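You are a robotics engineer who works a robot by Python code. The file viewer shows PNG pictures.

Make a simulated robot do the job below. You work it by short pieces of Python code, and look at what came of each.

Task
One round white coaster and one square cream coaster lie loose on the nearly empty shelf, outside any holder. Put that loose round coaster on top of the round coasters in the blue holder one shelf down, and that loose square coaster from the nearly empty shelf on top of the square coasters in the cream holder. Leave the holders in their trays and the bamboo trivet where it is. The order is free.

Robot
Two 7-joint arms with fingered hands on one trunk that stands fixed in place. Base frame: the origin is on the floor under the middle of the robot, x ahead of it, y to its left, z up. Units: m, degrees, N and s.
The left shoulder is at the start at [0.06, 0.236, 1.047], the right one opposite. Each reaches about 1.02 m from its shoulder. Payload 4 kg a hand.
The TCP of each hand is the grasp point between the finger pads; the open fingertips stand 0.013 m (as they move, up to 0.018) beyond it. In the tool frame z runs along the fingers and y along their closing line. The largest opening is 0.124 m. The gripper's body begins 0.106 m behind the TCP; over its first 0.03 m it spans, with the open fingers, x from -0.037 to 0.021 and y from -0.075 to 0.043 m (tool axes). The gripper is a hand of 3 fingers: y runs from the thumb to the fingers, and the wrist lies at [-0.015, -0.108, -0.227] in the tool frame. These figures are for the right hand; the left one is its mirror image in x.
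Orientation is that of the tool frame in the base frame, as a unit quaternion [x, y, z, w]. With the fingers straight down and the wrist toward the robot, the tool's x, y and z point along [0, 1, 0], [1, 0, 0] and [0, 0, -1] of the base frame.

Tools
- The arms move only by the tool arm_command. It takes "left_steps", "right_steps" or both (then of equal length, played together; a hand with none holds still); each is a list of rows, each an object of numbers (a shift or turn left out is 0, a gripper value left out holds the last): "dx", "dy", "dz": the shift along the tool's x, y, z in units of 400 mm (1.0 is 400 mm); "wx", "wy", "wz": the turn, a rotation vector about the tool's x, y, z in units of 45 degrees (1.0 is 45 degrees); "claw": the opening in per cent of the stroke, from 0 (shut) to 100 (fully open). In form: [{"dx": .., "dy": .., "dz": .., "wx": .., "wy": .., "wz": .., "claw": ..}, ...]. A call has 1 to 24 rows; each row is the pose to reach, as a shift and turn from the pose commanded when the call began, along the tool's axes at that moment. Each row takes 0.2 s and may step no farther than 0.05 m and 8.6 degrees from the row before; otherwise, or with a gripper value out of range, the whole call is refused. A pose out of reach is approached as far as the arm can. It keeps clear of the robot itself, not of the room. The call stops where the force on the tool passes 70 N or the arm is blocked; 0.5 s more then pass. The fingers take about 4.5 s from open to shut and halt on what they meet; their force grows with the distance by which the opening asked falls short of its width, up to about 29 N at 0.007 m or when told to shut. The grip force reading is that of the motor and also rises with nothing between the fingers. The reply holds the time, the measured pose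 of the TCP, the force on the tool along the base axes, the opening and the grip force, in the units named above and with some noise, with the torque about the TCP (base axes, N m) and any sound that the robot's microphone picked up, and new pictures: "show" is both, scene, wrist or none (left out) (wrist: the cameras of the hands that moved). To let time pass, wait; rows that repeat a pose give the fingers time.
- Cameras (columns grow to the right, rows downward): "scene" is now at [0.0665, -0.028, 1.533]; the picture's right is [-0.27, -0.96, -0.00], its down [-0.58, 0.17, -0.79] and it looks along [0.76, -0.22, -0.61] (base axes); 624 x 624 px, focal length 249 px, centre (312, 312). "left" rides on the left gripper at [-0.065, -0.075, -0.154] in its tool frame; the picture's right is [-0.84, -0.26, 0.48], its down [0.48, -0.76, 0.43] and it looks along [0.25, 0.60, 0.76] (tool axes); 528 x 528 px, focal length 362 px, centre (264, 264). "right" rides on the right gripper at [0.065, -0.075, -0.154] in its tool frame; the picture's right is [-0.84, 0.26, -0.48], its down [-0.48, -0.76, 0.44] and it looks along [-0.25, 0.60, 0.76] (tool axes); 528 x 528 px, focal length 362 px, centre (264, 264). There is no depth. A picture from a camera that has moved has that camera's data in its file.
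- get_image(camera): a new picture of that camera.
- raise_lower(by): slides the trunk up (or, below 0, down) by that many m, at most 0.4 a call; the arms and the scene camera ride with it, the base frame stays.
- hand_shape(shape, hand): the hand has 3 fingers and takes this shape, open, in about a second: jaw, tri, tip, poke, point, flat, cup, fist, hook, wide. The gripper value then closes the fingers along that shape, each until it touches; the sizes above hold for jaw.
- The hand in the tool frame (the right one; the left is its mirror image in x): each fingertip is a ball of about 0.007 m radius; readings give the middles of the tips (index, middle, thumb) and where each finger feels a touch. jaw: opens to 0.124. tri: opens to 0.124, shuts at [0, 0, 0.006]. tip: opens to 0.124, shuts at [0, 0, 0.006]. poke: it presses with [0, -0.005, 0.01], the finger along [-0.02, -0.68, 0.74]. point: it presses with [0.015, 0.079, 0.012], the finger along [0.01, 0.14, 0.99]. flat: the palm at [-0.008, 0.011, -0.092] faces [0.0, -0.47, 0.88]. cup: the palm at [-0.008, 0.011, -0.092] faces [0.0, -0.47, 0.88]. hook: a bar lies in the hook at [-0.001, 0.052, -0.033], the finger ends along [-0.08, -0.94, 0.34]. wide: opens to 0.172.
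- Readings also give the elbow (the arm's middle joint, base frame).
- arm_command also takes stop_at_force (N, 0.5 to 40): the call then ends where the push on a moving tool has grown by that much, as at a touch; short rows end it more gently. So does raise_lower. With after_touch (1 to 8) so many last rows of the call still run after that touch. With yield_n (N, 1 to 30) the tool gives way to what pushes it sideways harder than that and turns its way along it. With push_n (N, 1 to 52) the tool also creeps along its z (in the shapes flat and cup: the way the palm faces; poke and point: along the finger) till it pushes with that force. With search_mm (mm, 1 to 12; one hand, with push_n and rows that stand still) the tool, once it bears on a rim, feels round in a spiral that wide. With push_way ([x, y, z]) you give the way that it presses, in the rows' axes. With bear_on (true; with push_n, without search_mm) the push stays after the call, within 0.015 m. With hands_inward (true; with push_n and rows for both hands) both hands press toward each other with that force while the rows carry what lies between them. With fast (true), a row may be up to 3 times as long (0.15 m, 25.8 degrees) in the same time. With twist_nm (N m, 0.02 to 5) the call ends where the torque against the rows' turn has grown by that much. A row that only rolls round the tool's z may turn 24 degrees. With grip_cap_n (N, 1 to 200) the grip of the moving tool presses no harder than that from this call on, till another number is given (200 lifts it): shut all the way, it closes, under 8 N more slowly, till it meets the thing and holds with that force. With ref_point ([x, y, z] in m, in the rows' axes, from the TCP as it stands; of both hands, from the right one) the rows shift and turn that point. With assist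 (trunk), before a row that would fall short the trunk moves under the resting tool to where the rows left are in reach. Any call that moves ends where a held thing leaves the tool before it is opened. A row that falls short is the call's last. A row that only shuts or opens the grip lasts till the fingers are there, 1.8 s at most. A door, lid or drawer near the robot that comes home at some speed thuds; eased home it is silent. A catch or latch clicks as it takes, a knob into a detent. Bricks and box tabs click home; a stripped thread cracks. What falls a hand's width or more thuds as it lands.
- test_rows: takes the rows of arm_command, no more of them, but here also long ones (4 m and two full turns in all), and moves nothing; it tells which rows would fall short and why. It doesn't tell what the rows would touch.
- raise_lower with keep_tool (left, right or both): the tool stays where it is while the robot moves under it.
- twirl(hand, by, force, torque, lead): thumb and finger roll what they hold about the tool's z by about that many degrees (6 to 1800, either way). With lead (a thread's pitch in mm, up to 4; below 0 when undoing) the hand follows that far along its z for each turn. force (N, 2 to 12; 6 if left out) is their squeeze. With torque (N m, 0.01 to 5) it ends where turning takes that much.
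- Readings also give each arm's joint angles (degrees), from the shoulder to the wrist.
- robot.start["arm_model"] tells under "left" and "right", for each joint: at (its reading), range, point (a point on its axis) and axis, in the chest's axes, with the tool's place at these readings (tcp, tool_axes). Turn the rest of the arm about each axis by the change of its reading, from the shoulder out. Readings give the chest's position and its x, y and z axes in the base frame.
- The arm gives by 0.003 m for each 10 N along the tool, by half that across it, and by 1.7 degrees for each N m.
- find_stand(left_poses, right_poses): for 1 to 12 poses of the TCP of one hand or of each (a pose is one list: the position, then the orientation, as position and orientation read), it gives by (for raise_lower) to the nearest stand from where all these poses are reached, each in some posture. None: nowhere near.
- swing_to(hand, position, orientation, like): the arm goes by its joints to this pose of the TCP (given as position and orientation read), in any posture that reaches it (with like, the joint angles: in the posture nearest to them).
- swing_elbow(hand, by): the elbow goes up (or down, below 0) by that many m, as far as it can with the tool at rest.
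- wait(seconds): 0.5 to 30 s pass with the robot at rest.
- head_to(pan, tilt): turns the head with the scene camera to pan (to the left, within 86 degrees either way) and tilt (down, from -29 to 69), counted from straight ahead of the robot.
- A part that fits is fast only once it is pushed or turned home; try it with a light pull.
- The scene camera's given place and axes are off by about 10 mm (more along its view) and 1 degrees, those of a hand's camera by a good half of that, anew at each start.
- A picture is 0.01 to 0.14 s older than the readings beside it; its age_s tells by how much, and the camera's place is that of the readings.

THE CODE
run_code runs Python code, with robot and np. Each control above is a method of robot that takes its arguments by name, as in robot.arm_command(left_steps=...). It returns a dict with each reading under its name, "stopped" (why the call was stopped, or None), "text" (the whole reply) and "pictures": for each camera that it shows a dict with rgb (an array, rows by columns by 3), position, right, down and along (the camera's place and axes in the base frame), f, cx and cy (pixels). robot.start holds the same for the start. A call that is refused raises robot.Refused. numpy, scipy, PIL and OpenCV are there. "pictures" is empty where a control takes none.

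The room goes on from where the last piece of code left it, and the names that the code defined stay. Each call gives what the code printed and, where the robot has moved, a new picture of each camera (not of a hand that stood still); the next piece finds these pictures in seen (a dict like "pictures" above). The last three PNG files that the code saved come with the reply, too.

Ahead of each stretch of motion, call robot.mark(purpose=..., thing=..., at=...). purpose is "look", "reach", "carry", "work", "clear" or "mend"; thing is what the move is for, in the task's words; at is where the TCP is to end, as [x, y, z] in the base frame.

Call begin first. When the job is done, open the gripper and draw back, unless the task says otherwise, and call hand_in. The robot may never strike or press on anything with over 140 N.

Request:
begin()

```text
The code runs in /workdir/runs/start0.
time: 0.0
left_position: [0.6124, 0.006, 1.1669]
left_orientation: [0.708, 0.706, 0.001, 0.0]
left_wrist_force: [0.4, 0.4, -0.4]
left_wrist_torque: [-0.03, -0.01, 0.01]
left_opening: 0.1235
left_gripper_force: 0.1
left_shape: jaw
left_fingertips: [[-0.0079, 0.0696, 0.0048], [0.0094, 0.0684, 0.005], [-0.0006, -0.0695, 0.0019]]
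left_joint angles: [-36.0, 22.2, -0.2, 89.4, -44.7, 54.4, 51.5]
left_elbow: [0.2115, 0.2563, 1.4183]
right_position: [0.3608, -0.481, 1.1334]
right_orientation: [0.708, 0.706, 0.0, -0.001]
right_wrist_force: [0.5, -0.1, -0.8]
right_wrist_torque: [-0.01, 0.02, 0.01]
right_opening: 0.1238
right_gripper_force: 0.1
right_shape: jaw
right_fingertips: [[0.0073, 0.069, 0.0048], [-0.0087, 0.069, 0.0058], [0.0, -0.0686, 0.0026]]
right_joint angles: [38.6, -25.8, 2.1, 120.5, 12.4, 45.2, -48.7]
right_elbow: [-0.0463, -0.2817, 1.4299]
trunk travel left (down, up): [-0.41, 0.18]
chest position: [0.0011, -0.0004, 1.0461]
chest axes: [[1.0, 0.0002, -0.001], [-0.0002, 1.0, 0.0007], [0.001, -0.0007, 1.0]]
head pan, tilt: [-15.9, 37.3]
at 0 s; pictures: scene, right, left
```

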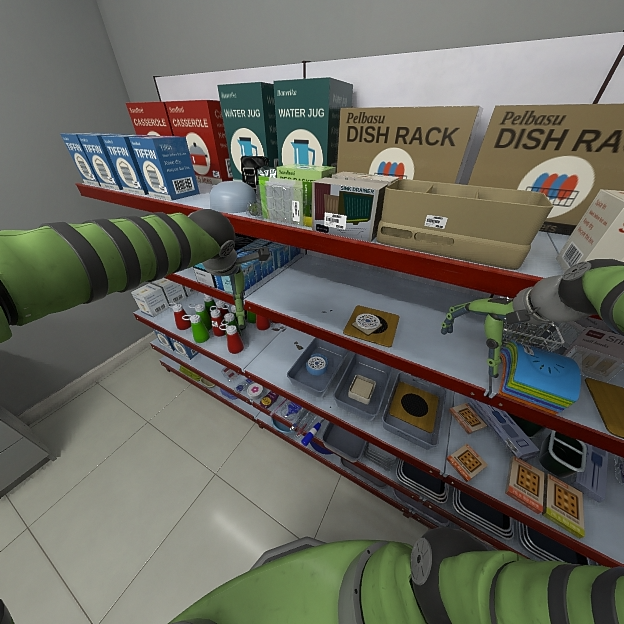

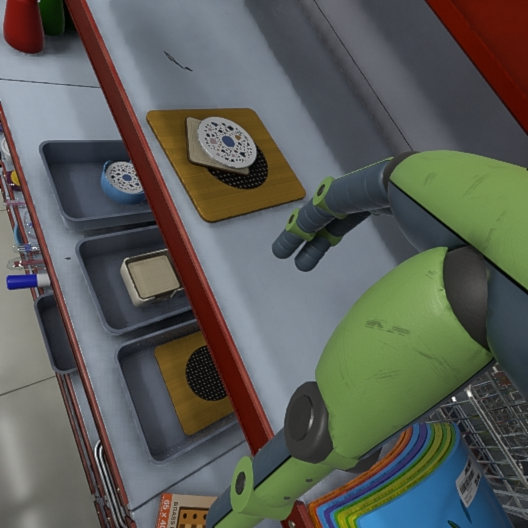

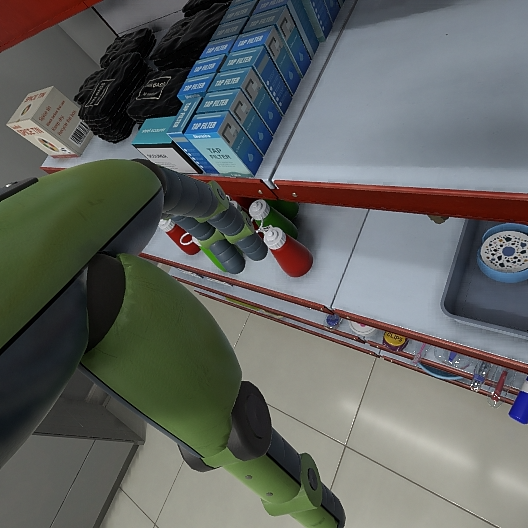

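```python
from PIL import Image
import cv2, json
S=robot.start
print(S.keys())
for k,v in S['pictures'].items():
    print(k,{a:b for a,b in v.items() if a!='rgb'})
print(S['arm_model'])
def crop(p,x0,y0,x1,y1,s,name):
    im=Image.fromarray(np.array(p['rgb']).astype(np.uint8)).crop((x0,y0,x1,y1)).resize((int((x1-x0)*s),int((y1-y0)*s)),Image.BICUBIC)
    im.save(name)
P0=S['pictures']
crop(P0['scene'],270,280,470,460,5,'a.png')
crop(P0['right'],80,80,320,320,4,'b.png')
crop(P0['left'],400,170,528,350,5,'c.png')
```

```text
dict_keys(['stopped', 'text', 'time', 'left_position', 'left_orientation', 'left_wrist_force', 'left_wrist_torque', 'left_opening', 'left_gripper_force', 'left_shape', 'left_fingertips', 'left_joint angles', 'left_elbow', 'right_position', 'right_orientation', 'right_wrist_force', 'right_wrist_torque', 'right_opening', 'right_gripper_force', 'right_shape', 'right_fingertips', 'right_joint angles', 'right_elbow', 'trunk travel left (down, up)', 'chest position', 'chest axes', 'head pan, tilt', 'pictures', 'arm_model'])
scene {'position': array([ 0.0665, -0.028 ,  1.533 ]), 'right': array([-2.737e-01, -9.618e-01, -4.000e-04]), 'down': array([-0.5841,  0.1665, -0.7944]), 'along': array([ 0.7642, -0.2172, -0.6074]), 'f': 248.9, 'cx': 312.0, 'cy': 312.0, 'age_s': 0.087}
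right {'position': array([ 0.2853, -0.4139,  1.2881]), 'right': array([ 0.2571, -0.8381,  0.4812]), 'down': array([-0.7612, -0.4823, -0.4335]), 'along': array([ 0.5954, -0.2549, -0.7619]), 'f': 362.3, 'cx': 264.0, 'cy': 264.0, 'age_s': 0.086}
left {'position': array([ 0.5364, -0.0585,  1.3202]), 'right': array([-0.2567, -0.8371, -0.4831]), 'down': array([-0.7599,  0.4837, -0.4344]), 'along': array([ 0.5973,  0.2556, -0.7602]), 'f': 362.3, 'cx': 264.0, 'cy': 264.0, 'age_s': 0.088}
{'left': {'at': [-35.98, 22.17, -0.23, 89.44, -44.73, 54.36, 51.46], 'range': [[-129.0, 129.0], [-84.0, 118.0], [-147.0, 147.0], [2.0, 147.0], [-164.0, 164.0], [-115.0, 115.0], [-172.0, 172.0]], 'point': [[0.0591, 0.1772, -0.1614], [0.059, 0.2363, 0.0002], [0.0953, 0.2494, 0.113], [0.2095, 0.255, 0.3698], [0.3109, 0.1839, 0.3882], [0.5015, 0.0231, 0.3481], [0.5437, 0.023, 0.2923]], 'axis': [[-0.0009, 0.3435, 0.9392], [0.5878, 0.7599, -0.2774], [-0.3044, -0.1099, -0.9462], [0.5849, 0.7625, -0.2767], [-0.7548, 0.6365, 0.1585], [0.6246, 0.6235, 0.4704], [-0.6028, 0.0019, 0.7979]], 'slides': [False, False, False, False, False, False, False], 'tcp': [0.6094, 0.0075, 0.1215], 'tool_axes': [[0.0007, 1.0, -0.0018], [1.0, -0.0007, 0.0012], [0.0012, -0.0018, -1.0]]}, 'right': {'at': [38.65, -25.82, 2.13, 120.49, 12.43, 45.17, -48.73], 'range': [[-129.0, 129.0], [-84.0, 118.0], [-147.0, 147.0], [2.0, 147.0], [-164.0, 164.0], [-115.0, 115.0], [-172.0, 172.0]], 'point': [[0.0591, -0.176, -0.1612], [0.059, -0.2349, 0.0005], [0.0183, -0.2411, 0.1125], [-0.0481, -0.2813, 0.3826], [0.0497, -0.3594, 0.3856], [0.2513, -0.494, 0.3147], [0.2935, -0.494, 0.2589]], 'axis': [[0.0009, 0.3423, -0.9396], [0.6243, 0.7338, 0.2679], [-0.3411, -0.0525, 0.9386], [0.5977, 0.7585, 0.2597], [0.7983, -0.533, -0.2804], [0.5997, 0.6601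, 0.4524], [0.6026, -0.0004, -0.7981]], 'slides': [False, False, False, False, False, False, False], 'tcp': [0.3591, -0.479, 0.0881], 'tool_axes': [[-0.0002, 1.0, -0.0007], [1.0, 0.0002, 0.001], [0.001, -0.0007, -1.0]]}}
at 0 s; pictures: a.png, b.png, c.png
```

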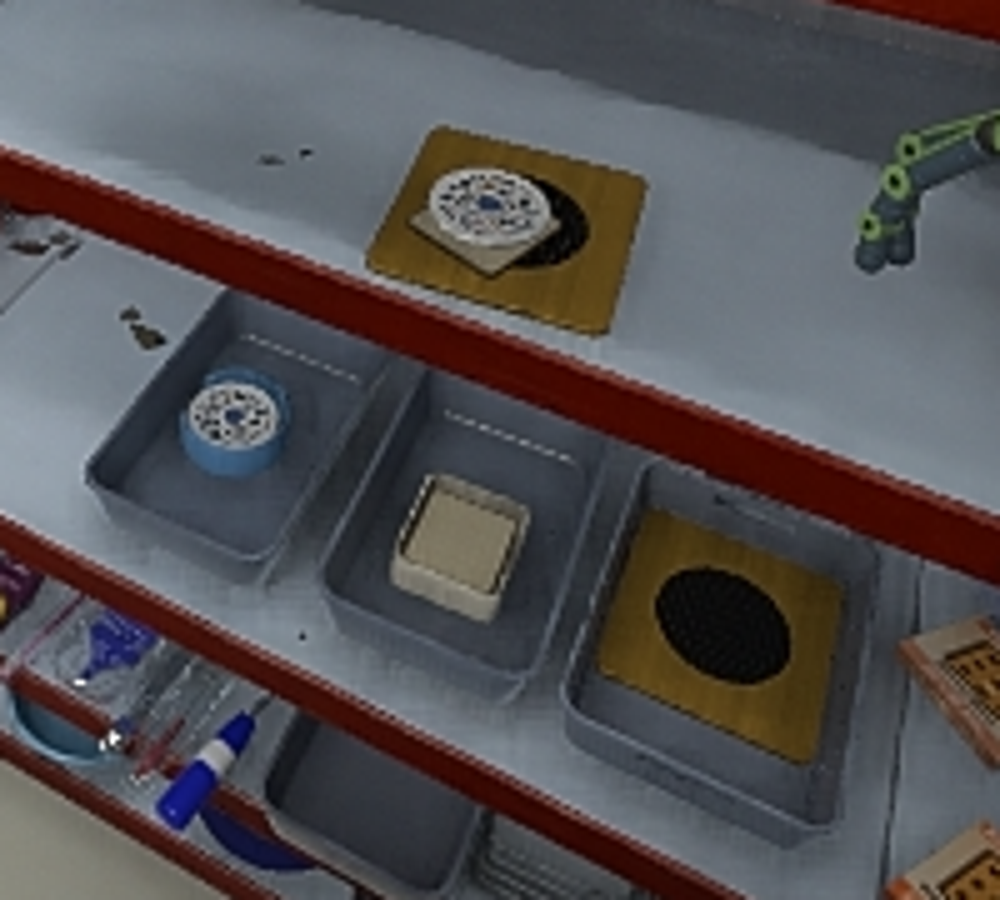

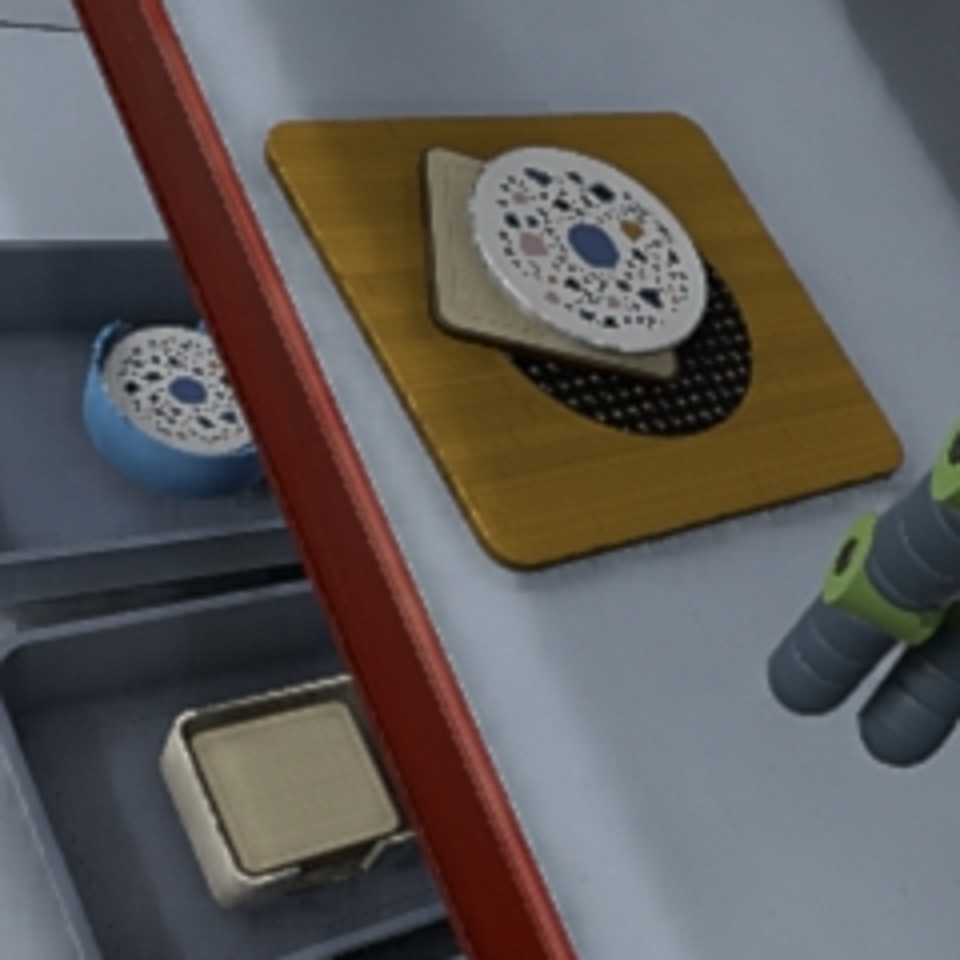

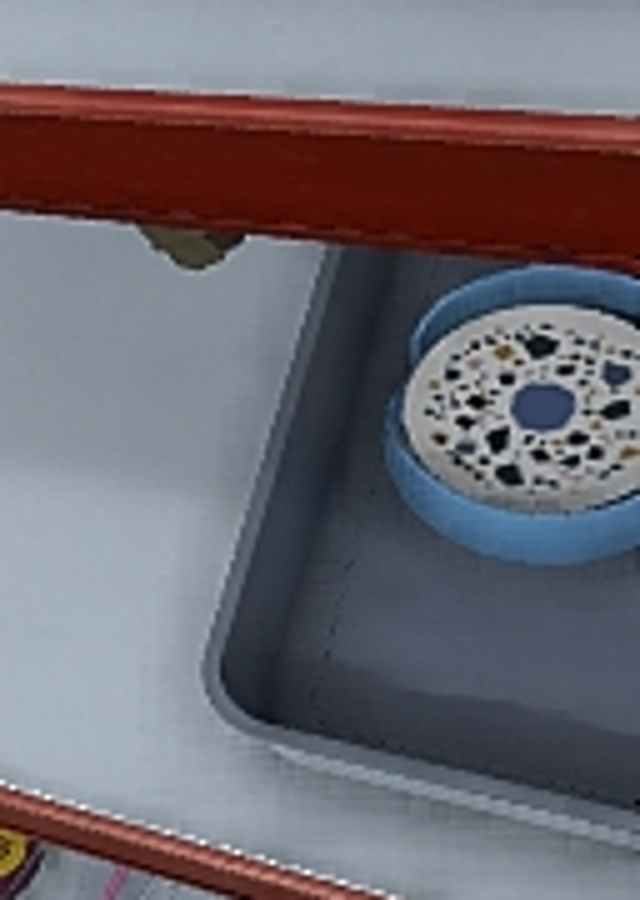

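```python
from scipy.spatial.transform import Rotation as Rot, Slerp
from scipy.optimize import least_squares
np.set_printoptions(precision=4,suppress=True)
def ray(p,u,v):
    d=np.array(p['along'])+np.array(p['right'])*(u-p['cx'])/p['f']+np.array(p['down'])*(v-p['cy'])/p['f']
    return np.array(p['position']),d/np.linalg.norm(d)
def proj(p,X):
    d=np.asarray(X)-np.array(p['position'])
    z=d@np.array(p['along'])
    return np.stack([p['cx']+p['f']*(d@np.array(p['right']))/z,p['cy']+p['f']*(d@np.array(p['down']))/z],-1)
def tri(*obs):
    A=np.zeros((3,3));b=np.zeros(3)
    for p,u,v in obs:
        o,d=ray(p,u,v);M=np.eye(3)-np.outer(d,d);A+=M;b+=M@o
    X=np.linalg.solve(A,b)
    return X,[np.round(proj(p,X)-[u,v],1) for p,u,v in obs]
def onz(p,u,v,z):
    o,d=ray(p,u,v);return o+d*(z-o[2])/d[2]
s,r,l=P0['scene'],P0['right'],P0['left']
sa=lambda x,y:(s,270+x/5,280+y/5)
rb=lambda x,y:(r,80+x/4,80+y/4)
lc=lambda x,y:(l,400+x/5,170+y/5)
print('round',tri(sa(490,203),rb(594,245)))
print('blue',tri(sa(235,415),rb(188,390),lc(543,406)))
print('blue rl',tri(rb(188,390),lc(543,406)))
print('sq holder c',tri(sa(462,543),rb(295,785)))
print('trivet FL',tri(sa(364,266),rb(262,128)))
print('trivet FR',tri(sa(606,338),rb(510,578)))
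print('trivet BR',tri(sa(650,178),rb(910,462)))
print('trivet BL',tri(sa(435,124),rb(692,110)))
print('sq L',tri(sa(410,220),rb(428,148)))
print('sq F',tri(sa(490,274),rb(438,322)))
print('sq R',tri(sa(561,224),rb(678,378)))
print('speck',tri(sa(302,636),(r,68,258)))
for k in P0: Image.fromarray(P0[k]['rgb']).resize((P0[k]['rgb'].shape[0]*2,)*2,Image.BICUBIC).save(k+'2.png')
```

```text
round (array([ 0.6898, -0.4178,  0.959 ]), [array([-0. , -1.2]), array([-2.1,  2.6])])
blue (array([ 0.8331, -0.272 ,  0.6113]), [array([ 0.2, -0.4]), array([0.4, 0.1]), array([-0.9,  1.4])])
blue rl (array([ 0.832 , -0.2726,  0.6146]), [array([ 0.7, -0.3]), array([-0.1,  0.9])])
sq holder c (array([ 0.6535, -0.4265,  0.5918]), [array([-0.3, -0.5]), array([-0.3,  1. ])])
trivet FL (array([ 0.6665, -0.311 ,  0.9439]), [array([-0.1, -1.2]), array([-1.9,  2.8])])
trivet FR (array([ 0.567 , -0.446 ,  0.9322]), [array([-0.4, -1.4]), array([-1.8,  3.3])])
trivet BR (array([ 0.6925, -0.5536,  0.9523]), [array([ 0.1, -1.4]), array([-2.7,  2.7])])
trivet BL (array([ 0.8   , -0.4248,  0.9523]), [array([ 0.1, -1.1]), array([-1.9,  2. ])])
sq L (array([ 0.6921, -0.3561,  0.954 ]), [array([-0.1, -1. ]), array([-1.6,  2.2])])
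sq F (array([ 0.6281, -0.3885,  0.9501]), [array([-0.2, -1.1]), array([-1.8,  2.6])])
sq R (array([ 0.6656, -0.4638,  0.9494]), [array([-0.1, -1.5]), array([-2.5,  3.1])])
speck (array([ 0.6196, -0.2667,  0.5646]), [array([ 0., -0.]), array([ 0., -0.])])
at 0 s; pictures: scene2.png, right2.png, left2.png
```

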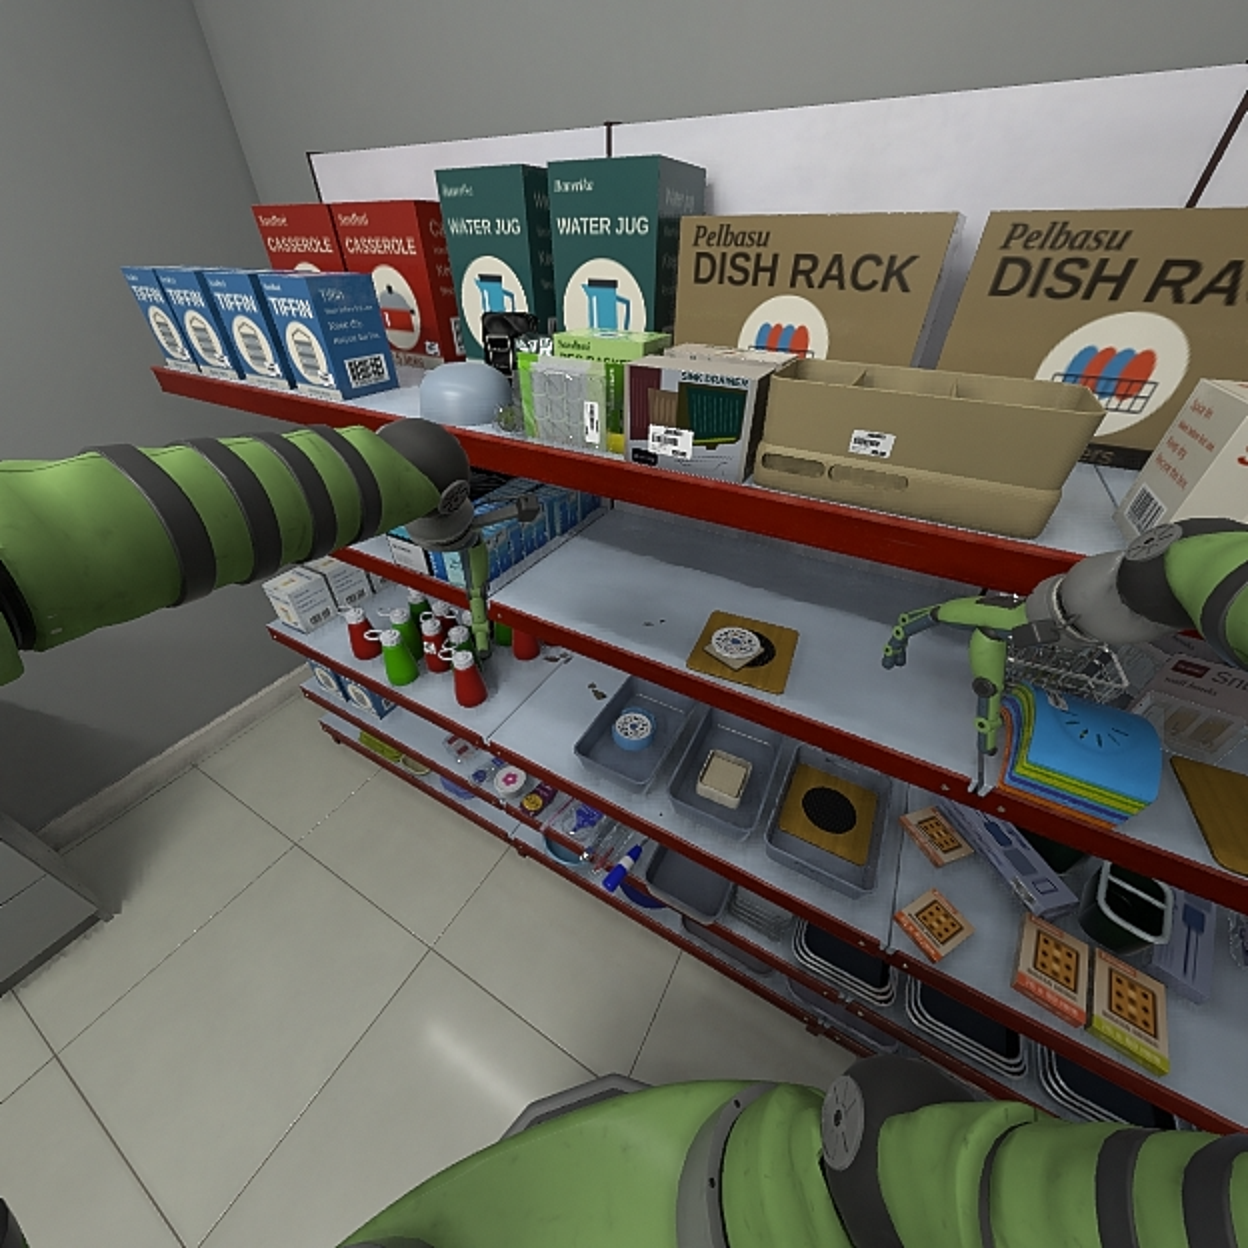

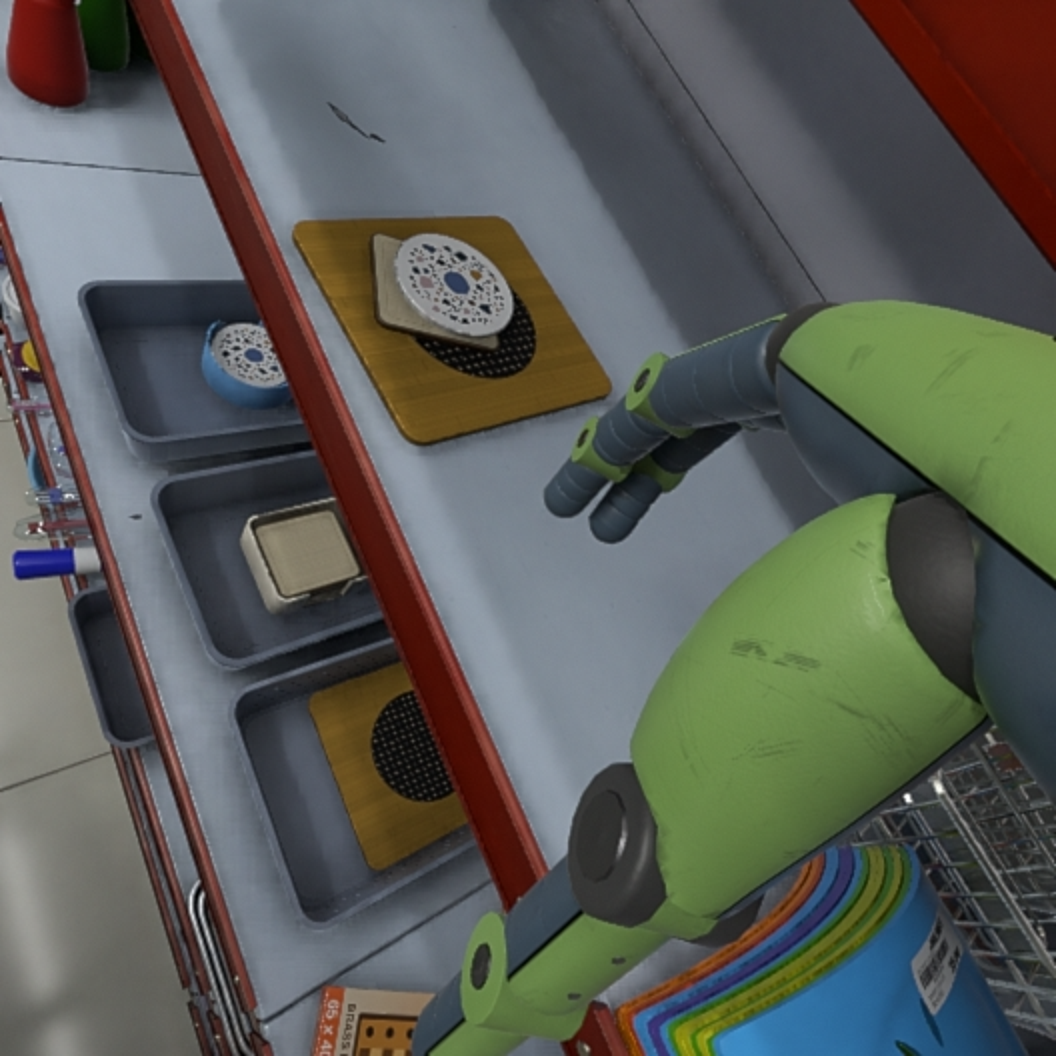

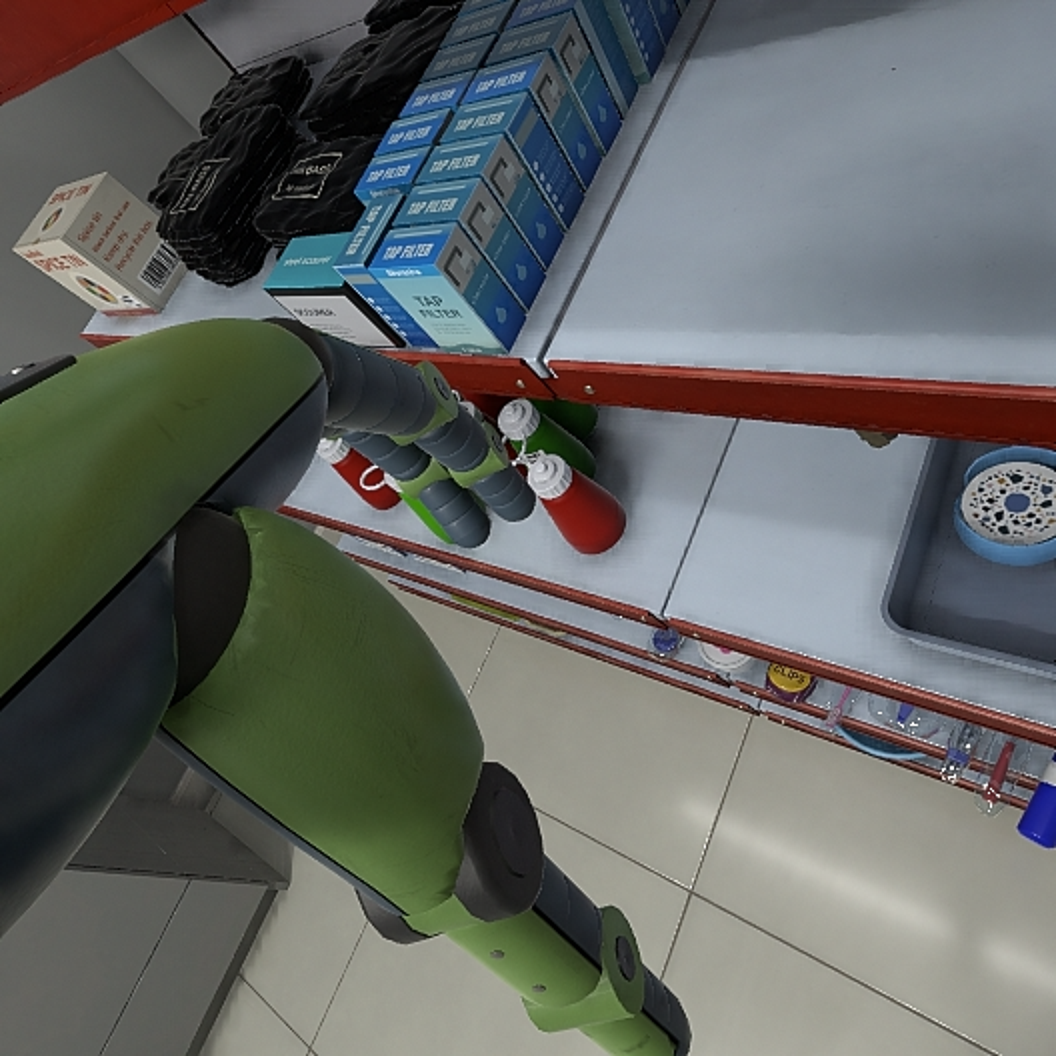

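```python
def avgimg(cam,n=6):
    ps=[robot.get_image(camera=cam)['pictures'][cam] for i in range(n)]
    p=dict(ps[0]); p['rgb']=np.clip(np.mean([q['rgb'].astype(float) for q in ps],0),0,255).astype(np.uint8)
    for k in ['position','right','down','along']: p[k]=np.mean([q[k] for q in ps],0)
    return p
s=avgimg('scene');r=avgimg('right');l=avgimg('left')
for p in (s,r,l): print({a:b for a,b in p.items() if a!='rgb'})
from PIL import ImageDraw
def cropg(p,x0,y0,x1,y1,sc,name,step=10,gain=1.0,pts=None,lines=None):
    a=np.clip(np.array(p['rgb']).astype(float)*gain,0,255).astype(np.uint8)
    im=Image.fromarray(a).crop((x0,y0,x1,y1)).resize((int((x1-x0)*sc),int((y1-y0)*sc)),Image.BICUBIC)
    d=ImageDraw.Draw(im)
    for x in range((x0//step+1)*step,x1,step):
        d.line([((x-x0)*sc,0),((x-x0)*sc,6)],fill=(255,255,0)); d.text(((x-x0)*sc-8,8),str(x),fill=(255,255,0))
    for y in range((y0//step+1)*step,y1,step):
        d.line([(0,(y-y0)*sc),(6,(y-y0)*sc)],fill=(255,255,0)); d.text((8,(y-y0)*sc-5),str(y),fill=(255,255,0))
    cols=[(0,255,0),(255,0,255),(0,255,255),(255,128,0),(255,255,0),(255,0,0)]
    if pts is not None:
        for q in pts:
            x,y=(q[0]-x0)*sc,(q[1]-y0)*sc; d.ellipse([x-1.5,y-1.5,x+1.5,y+1.5],fill=(255,0,0))
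    if lines is not None:
        for i,L in enumerate(lines):
            uv=proj(p,np.array(L)); d.line([((q[0]-x0)*sc,(q[1]-y0)*sc) for q in uv],fill=cols[i%6],width=1)
    im.save(name)
cropg(s,200,270,340,400,8,'a.png',gain=1.3)
cropg(l,220,150,400,380,5,'b.png',gain=1.3)
cropg(r,0,0,200,300,4,'c.png',gain=1.3)
```

```text
{'position': array([ 0.0665, -0.028 ,  1.533 ]), 'right': array([-0.2737, -0.9618, -0.0004]), 'down': array([-0.5841,  0.1665, -0.7944]), 'along': array([ 0.7642, -0.2172, -0.6074]), 'f': 248.9, 'cx': 312.0, 'cy': 312.0, 'age_s': 0.087}
{'position': array([ 0.2853, -0.4139,  1.2881]), 'right': array([ 0.2571, -0.8381,  0.4812]), 'down': array([-0.7612, -0.4823, -0.4335]), 'along': array([ 0.5954, -0.2549, -0.7619]), 'f': 362.3, 'cx': 264.0, 'cy': 264.0, 'age_s': 0.086}
{'position': array([ 0.5364, -0.0585,  1.3202]), 'right': array([-0.2567, -0.8371, -0.4831]), 'down': array([-0.7599,  0.4837, -0.4344]), 'along': array([ 0.5973,  0.2556, -0.7602]), 'f': 362.3, 'cx': 264.0, 'cy': 264.0, 'age_s': 0.088}
at 0 s; pictures: a.png, b.png, c.png
```

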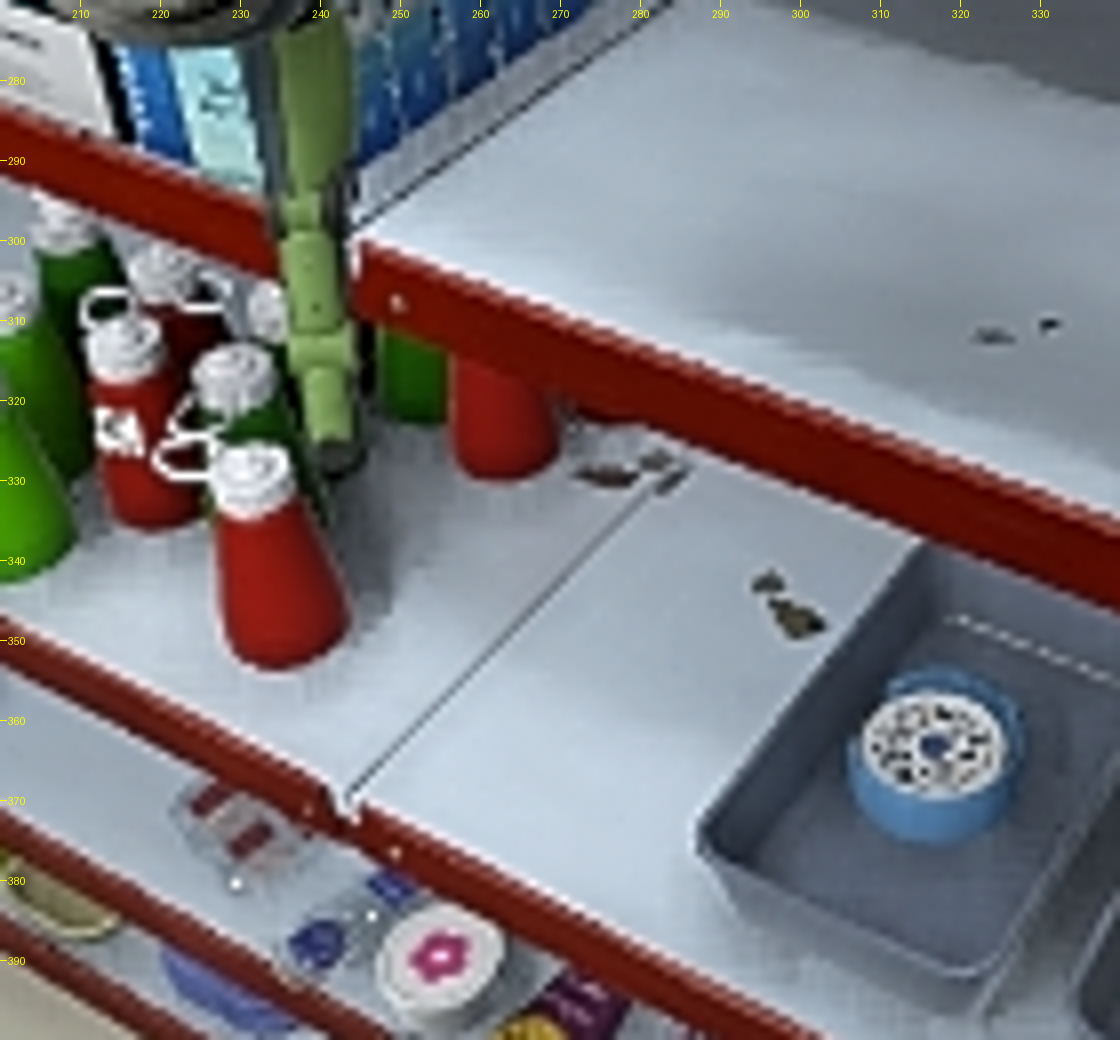

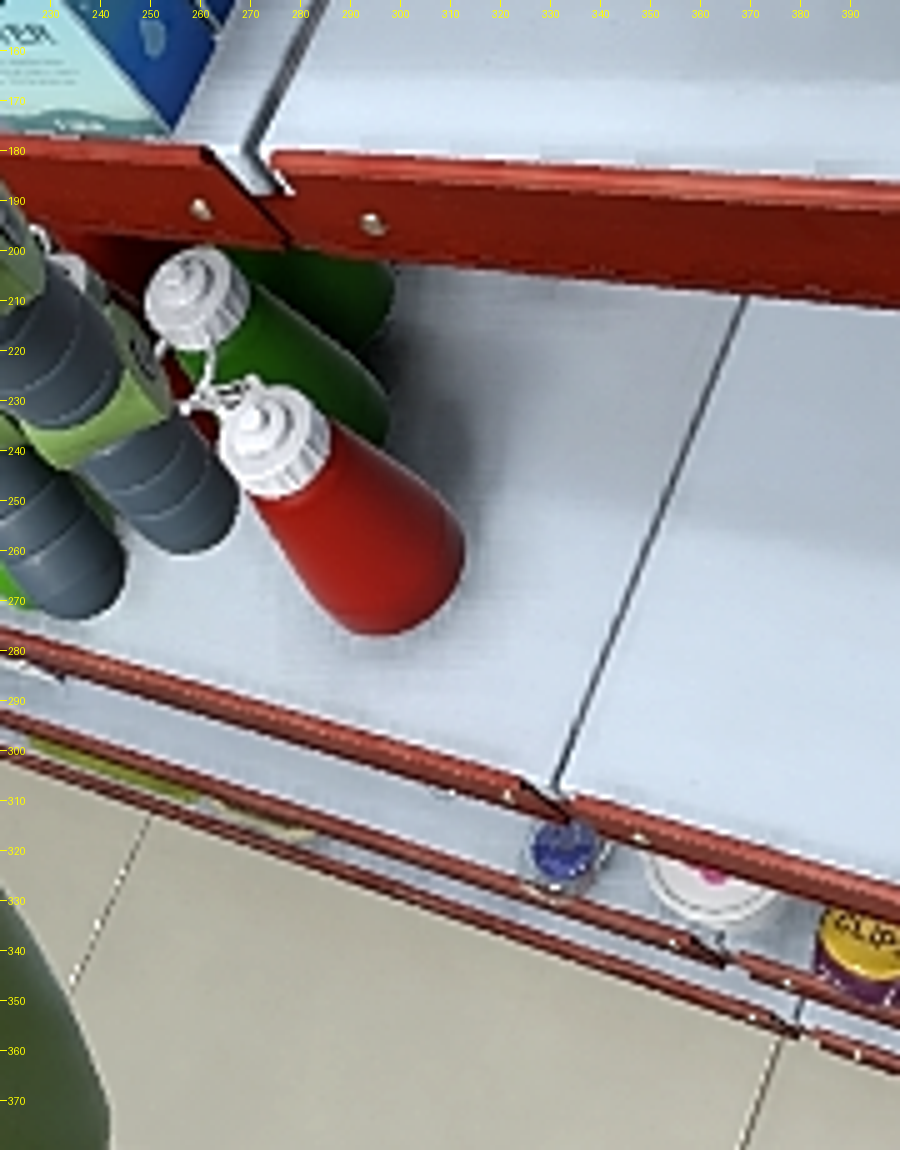

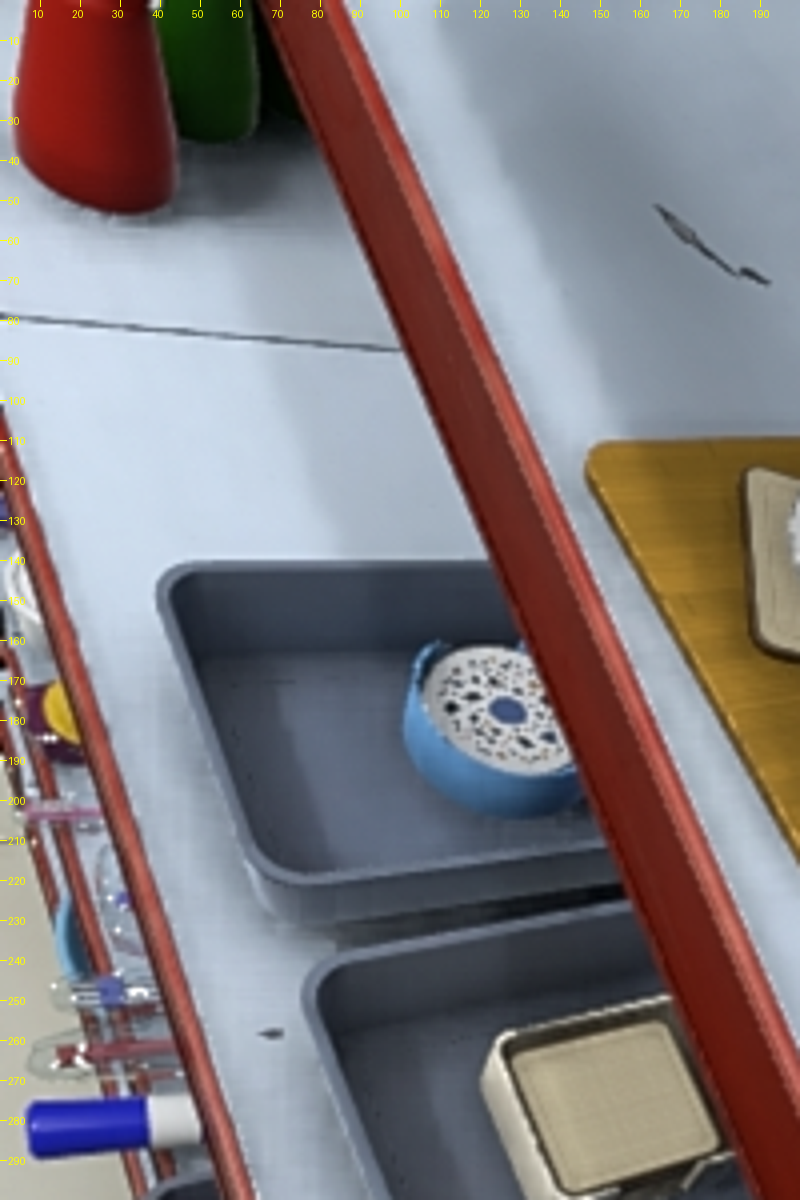

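```python
cropg(s,280,295,410,425,8,'a.png',gain=1.3)
cropg(s,420,340,540,500,7,'b.png',gain=1.5)
cropg(r,80,400,330,528,5,'c.png',gain=1.5)
```

```text
at 0 s; pictures: a.png, b.png, c.png
```

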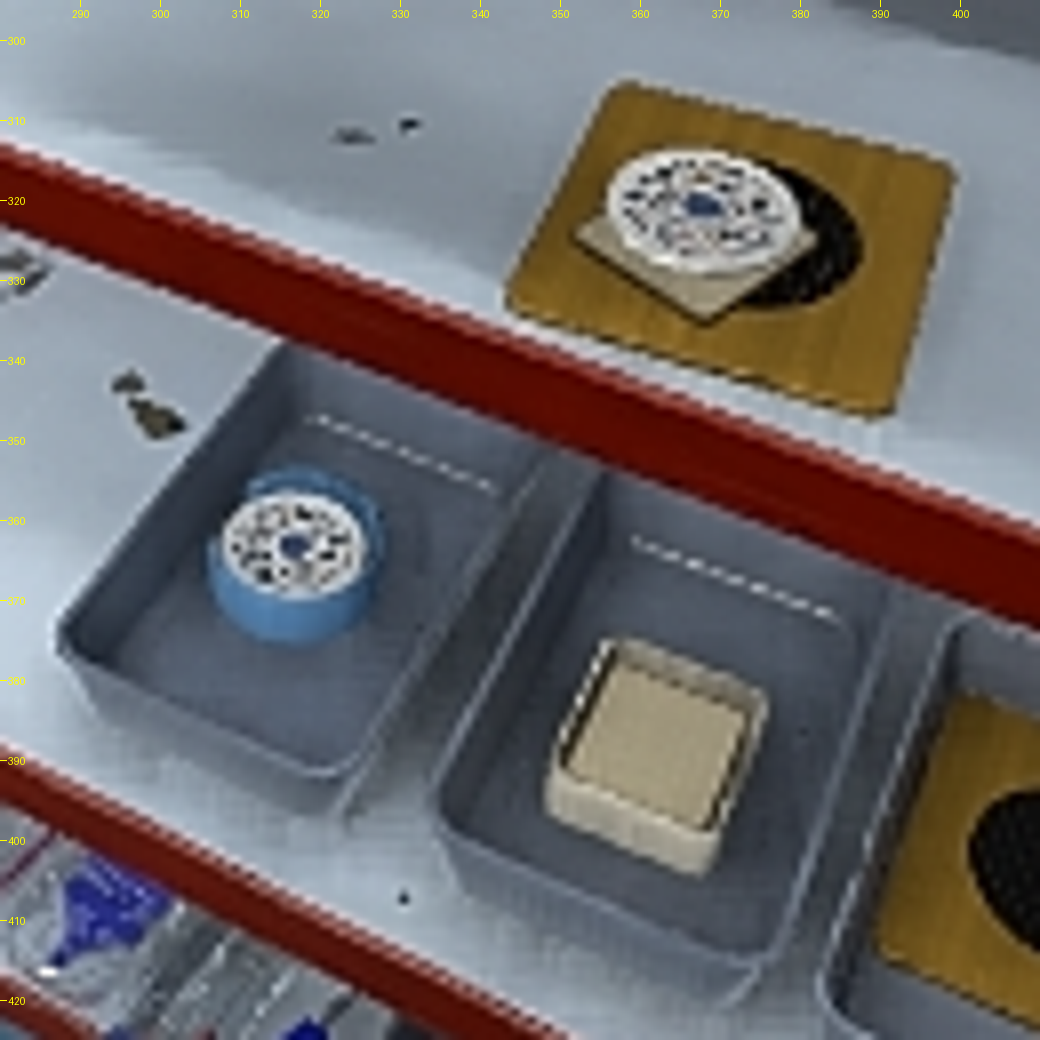

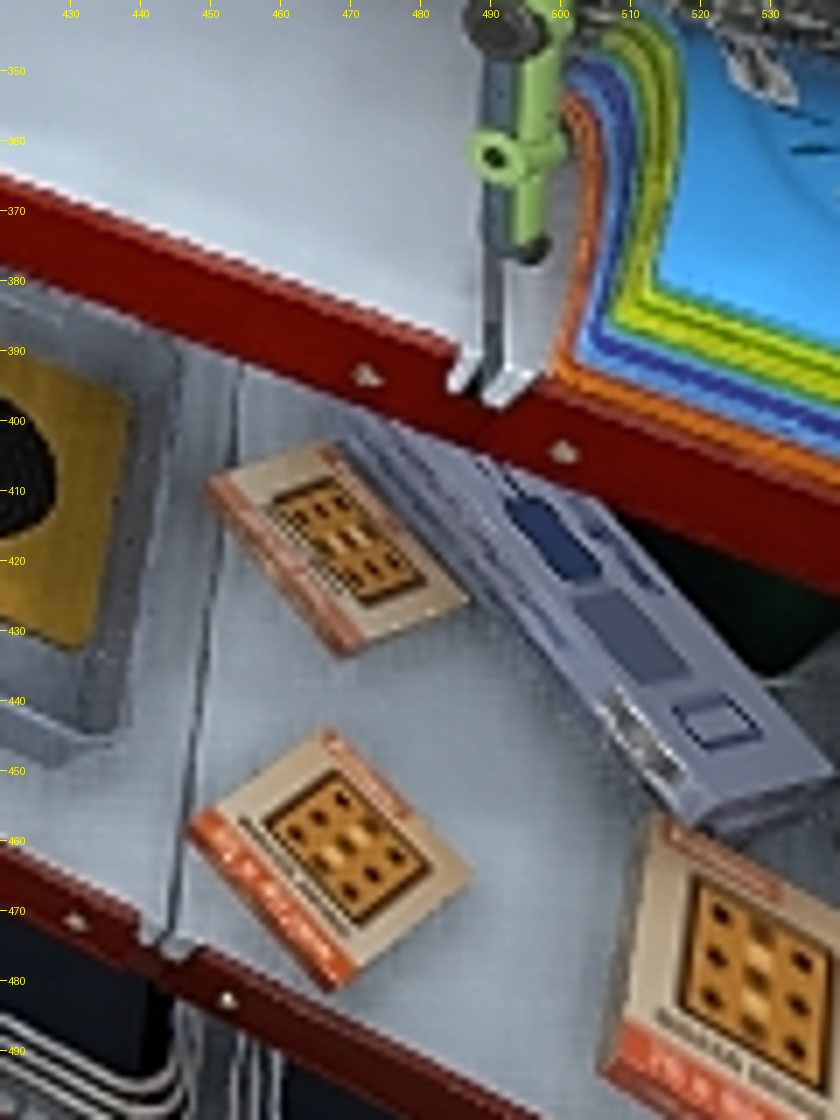

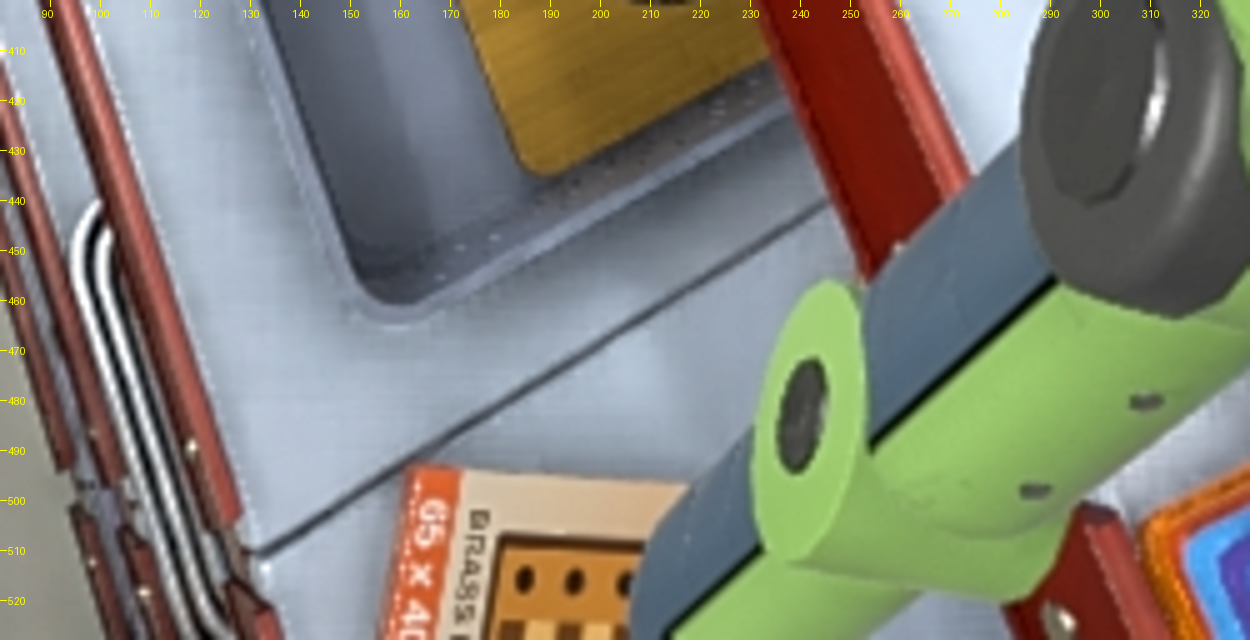

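```python
cropg(r,110,235,200,320,11,'a.png',gain=1.5)
cropg(l,465,210,528,295,12,'b.png',gain=1.5)
cropg(r,175,105,280,200,10,'c.png',gain=1.5)
```

```text
at 0 s; pictures: a.png, b.png, c.png
```

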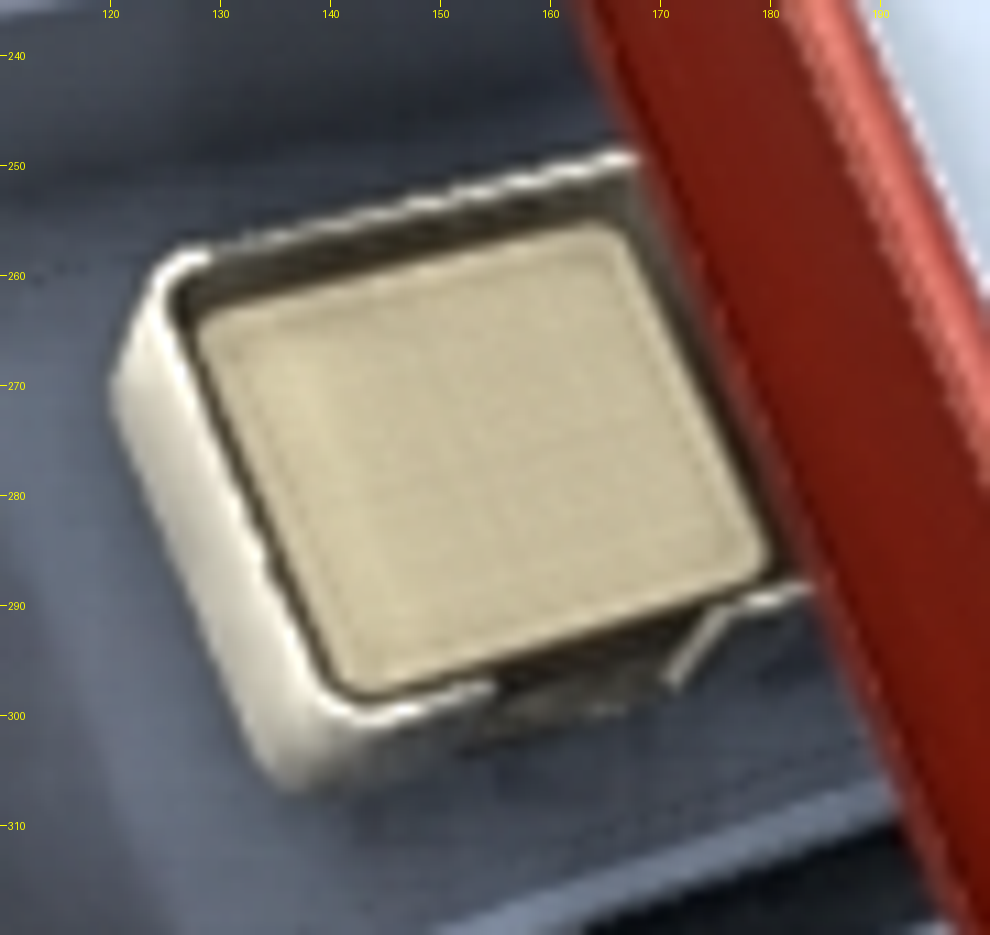

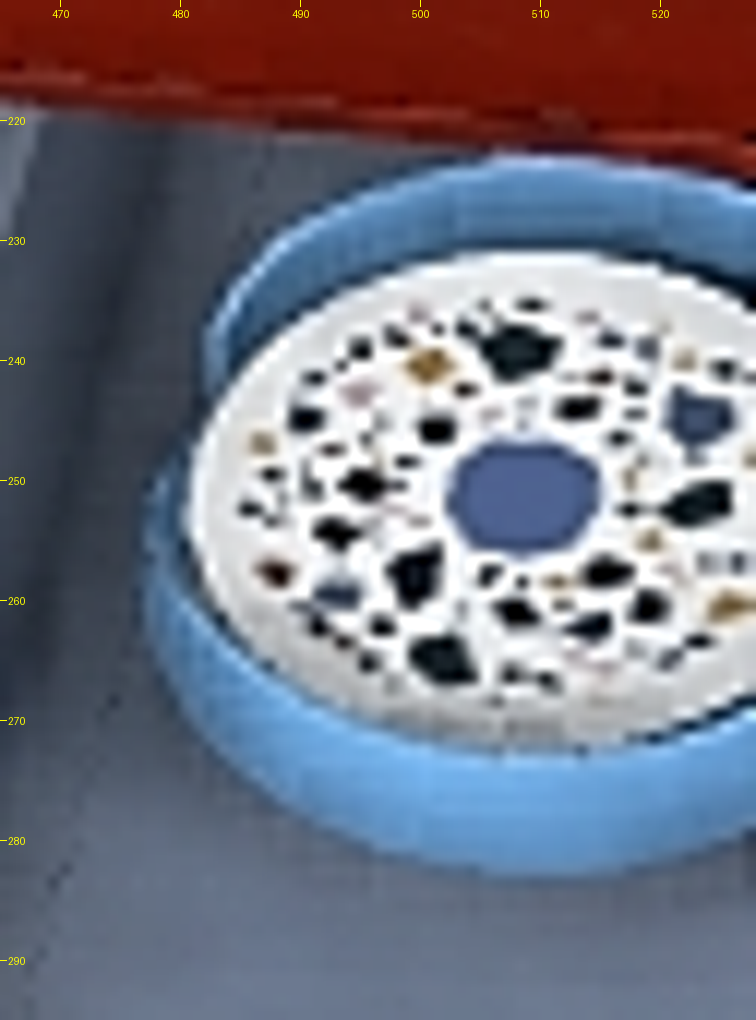

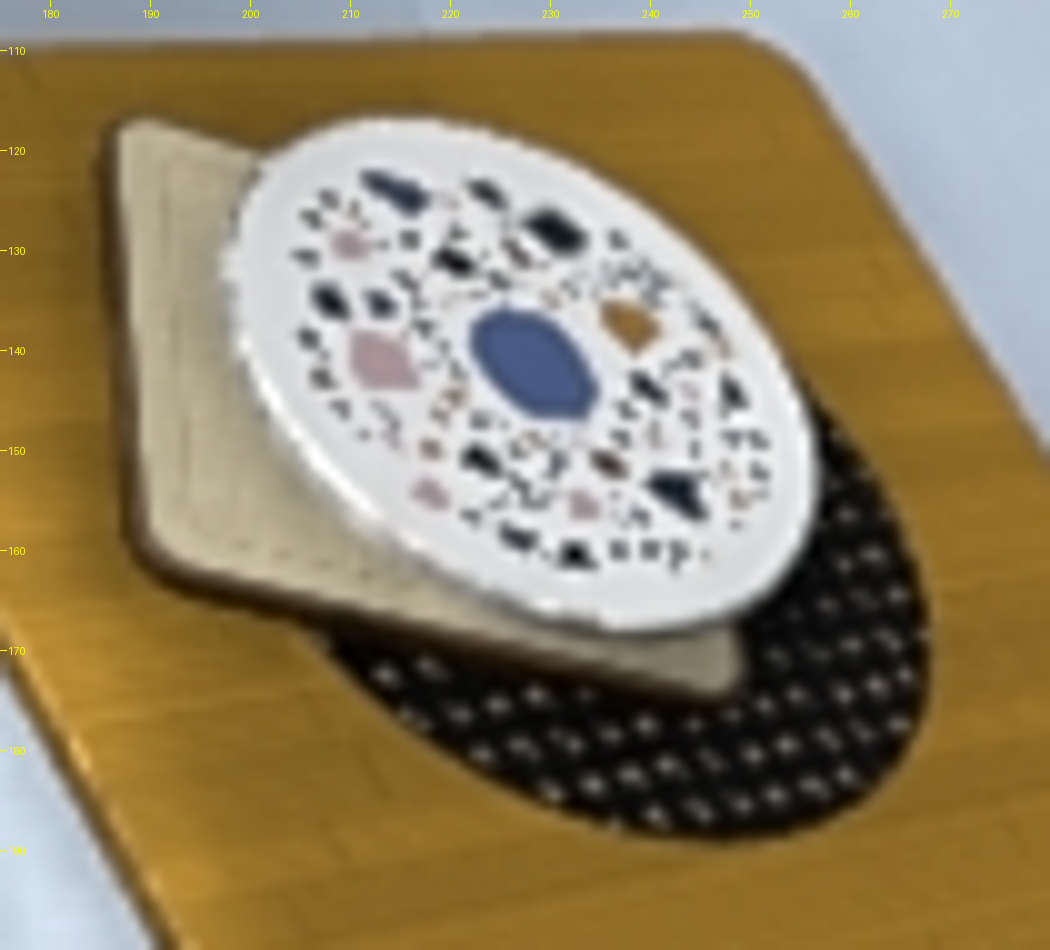

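```python
def redness(p):
    a=p['rgb'].astype(float); return (a[...,0]-0.5*(a[...,1]+a[...,2]))/(a.sum(-1)+20)
from scipy.ndimage import map_coordinates
def edgepts(img,p0,p1,n=8,w=4):
    p0=np.array(p0,float);p1=np.array(p1,float);d=(p1-p0)/np.linalg.norm(p1-p0);nn=np.array([-d[1],d[0]])
    out=[]
    for t in np.linspace(0,1,n):
        c=p0+(p1-p0)*t; ss=np.arange(-w,w+.01,.1)
        pr=np.mean([map_coordinates(img,[(c[1]+k*d[1]+ss*nn[1])-.5,(c[0]+k*d[0]+ss*nn[0])-.5],order=1,mode='nearest') for k in range(-3,4)],0)
        mid=(pr[:8].mean()+pr[-8:].mean())/2
        i=np.argmin(abs(pr-mid)); out.append(c+ss[i]*nn)
    return np.array(out)
rs,rr,rl=redness(s),redness(r),redness(l)
L={}
L['midtop']=[('s',edgepts(rs,(252,302.5),(478,387))),('r',edgepts(rr,(89,6),(259,402))),('l',edgepts(rl,(285,180.5),(520,193)))]
L['midbot']=[('s',edgepts(rs,(285,325),(465,397))),('r',edgepts(rr,(85,48),(240,420))),('l',edgepts(rl,(305,203),(520,223.5),w=3))]
L['lowtop']=[('s',edgepts(rs,(252,373.5),(435,468.5))),('r',edgepts(rr,(4,110),(126,495),w=2.5)),('l',edgepts(rl,(345,311.5),(520,357),w=3))]
L['toptop']=[('s',edgepts(rs,(85,184.5),(520,272.5)))]
L['topbot']=[('s',edgepts(rs,(245,236),(500,294))),('r',edgepts(rr,(431,6),(523,127))),('l',edgepts(rl,(6,50),(95,5)))]
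for k,p in (('s',s),('r',r),('l',l)):
    pts=np.concatenate([q for v in L.values() for c,q in v if c==k])
    cropg(p,0,0,p['rgb'].shape[0],p['rgb'].shape[0],2,k+'.png',step=50,pts=pts,gain=1.3)
```

```text
at 0 s; pictures: s.png, r.png, l.png
```

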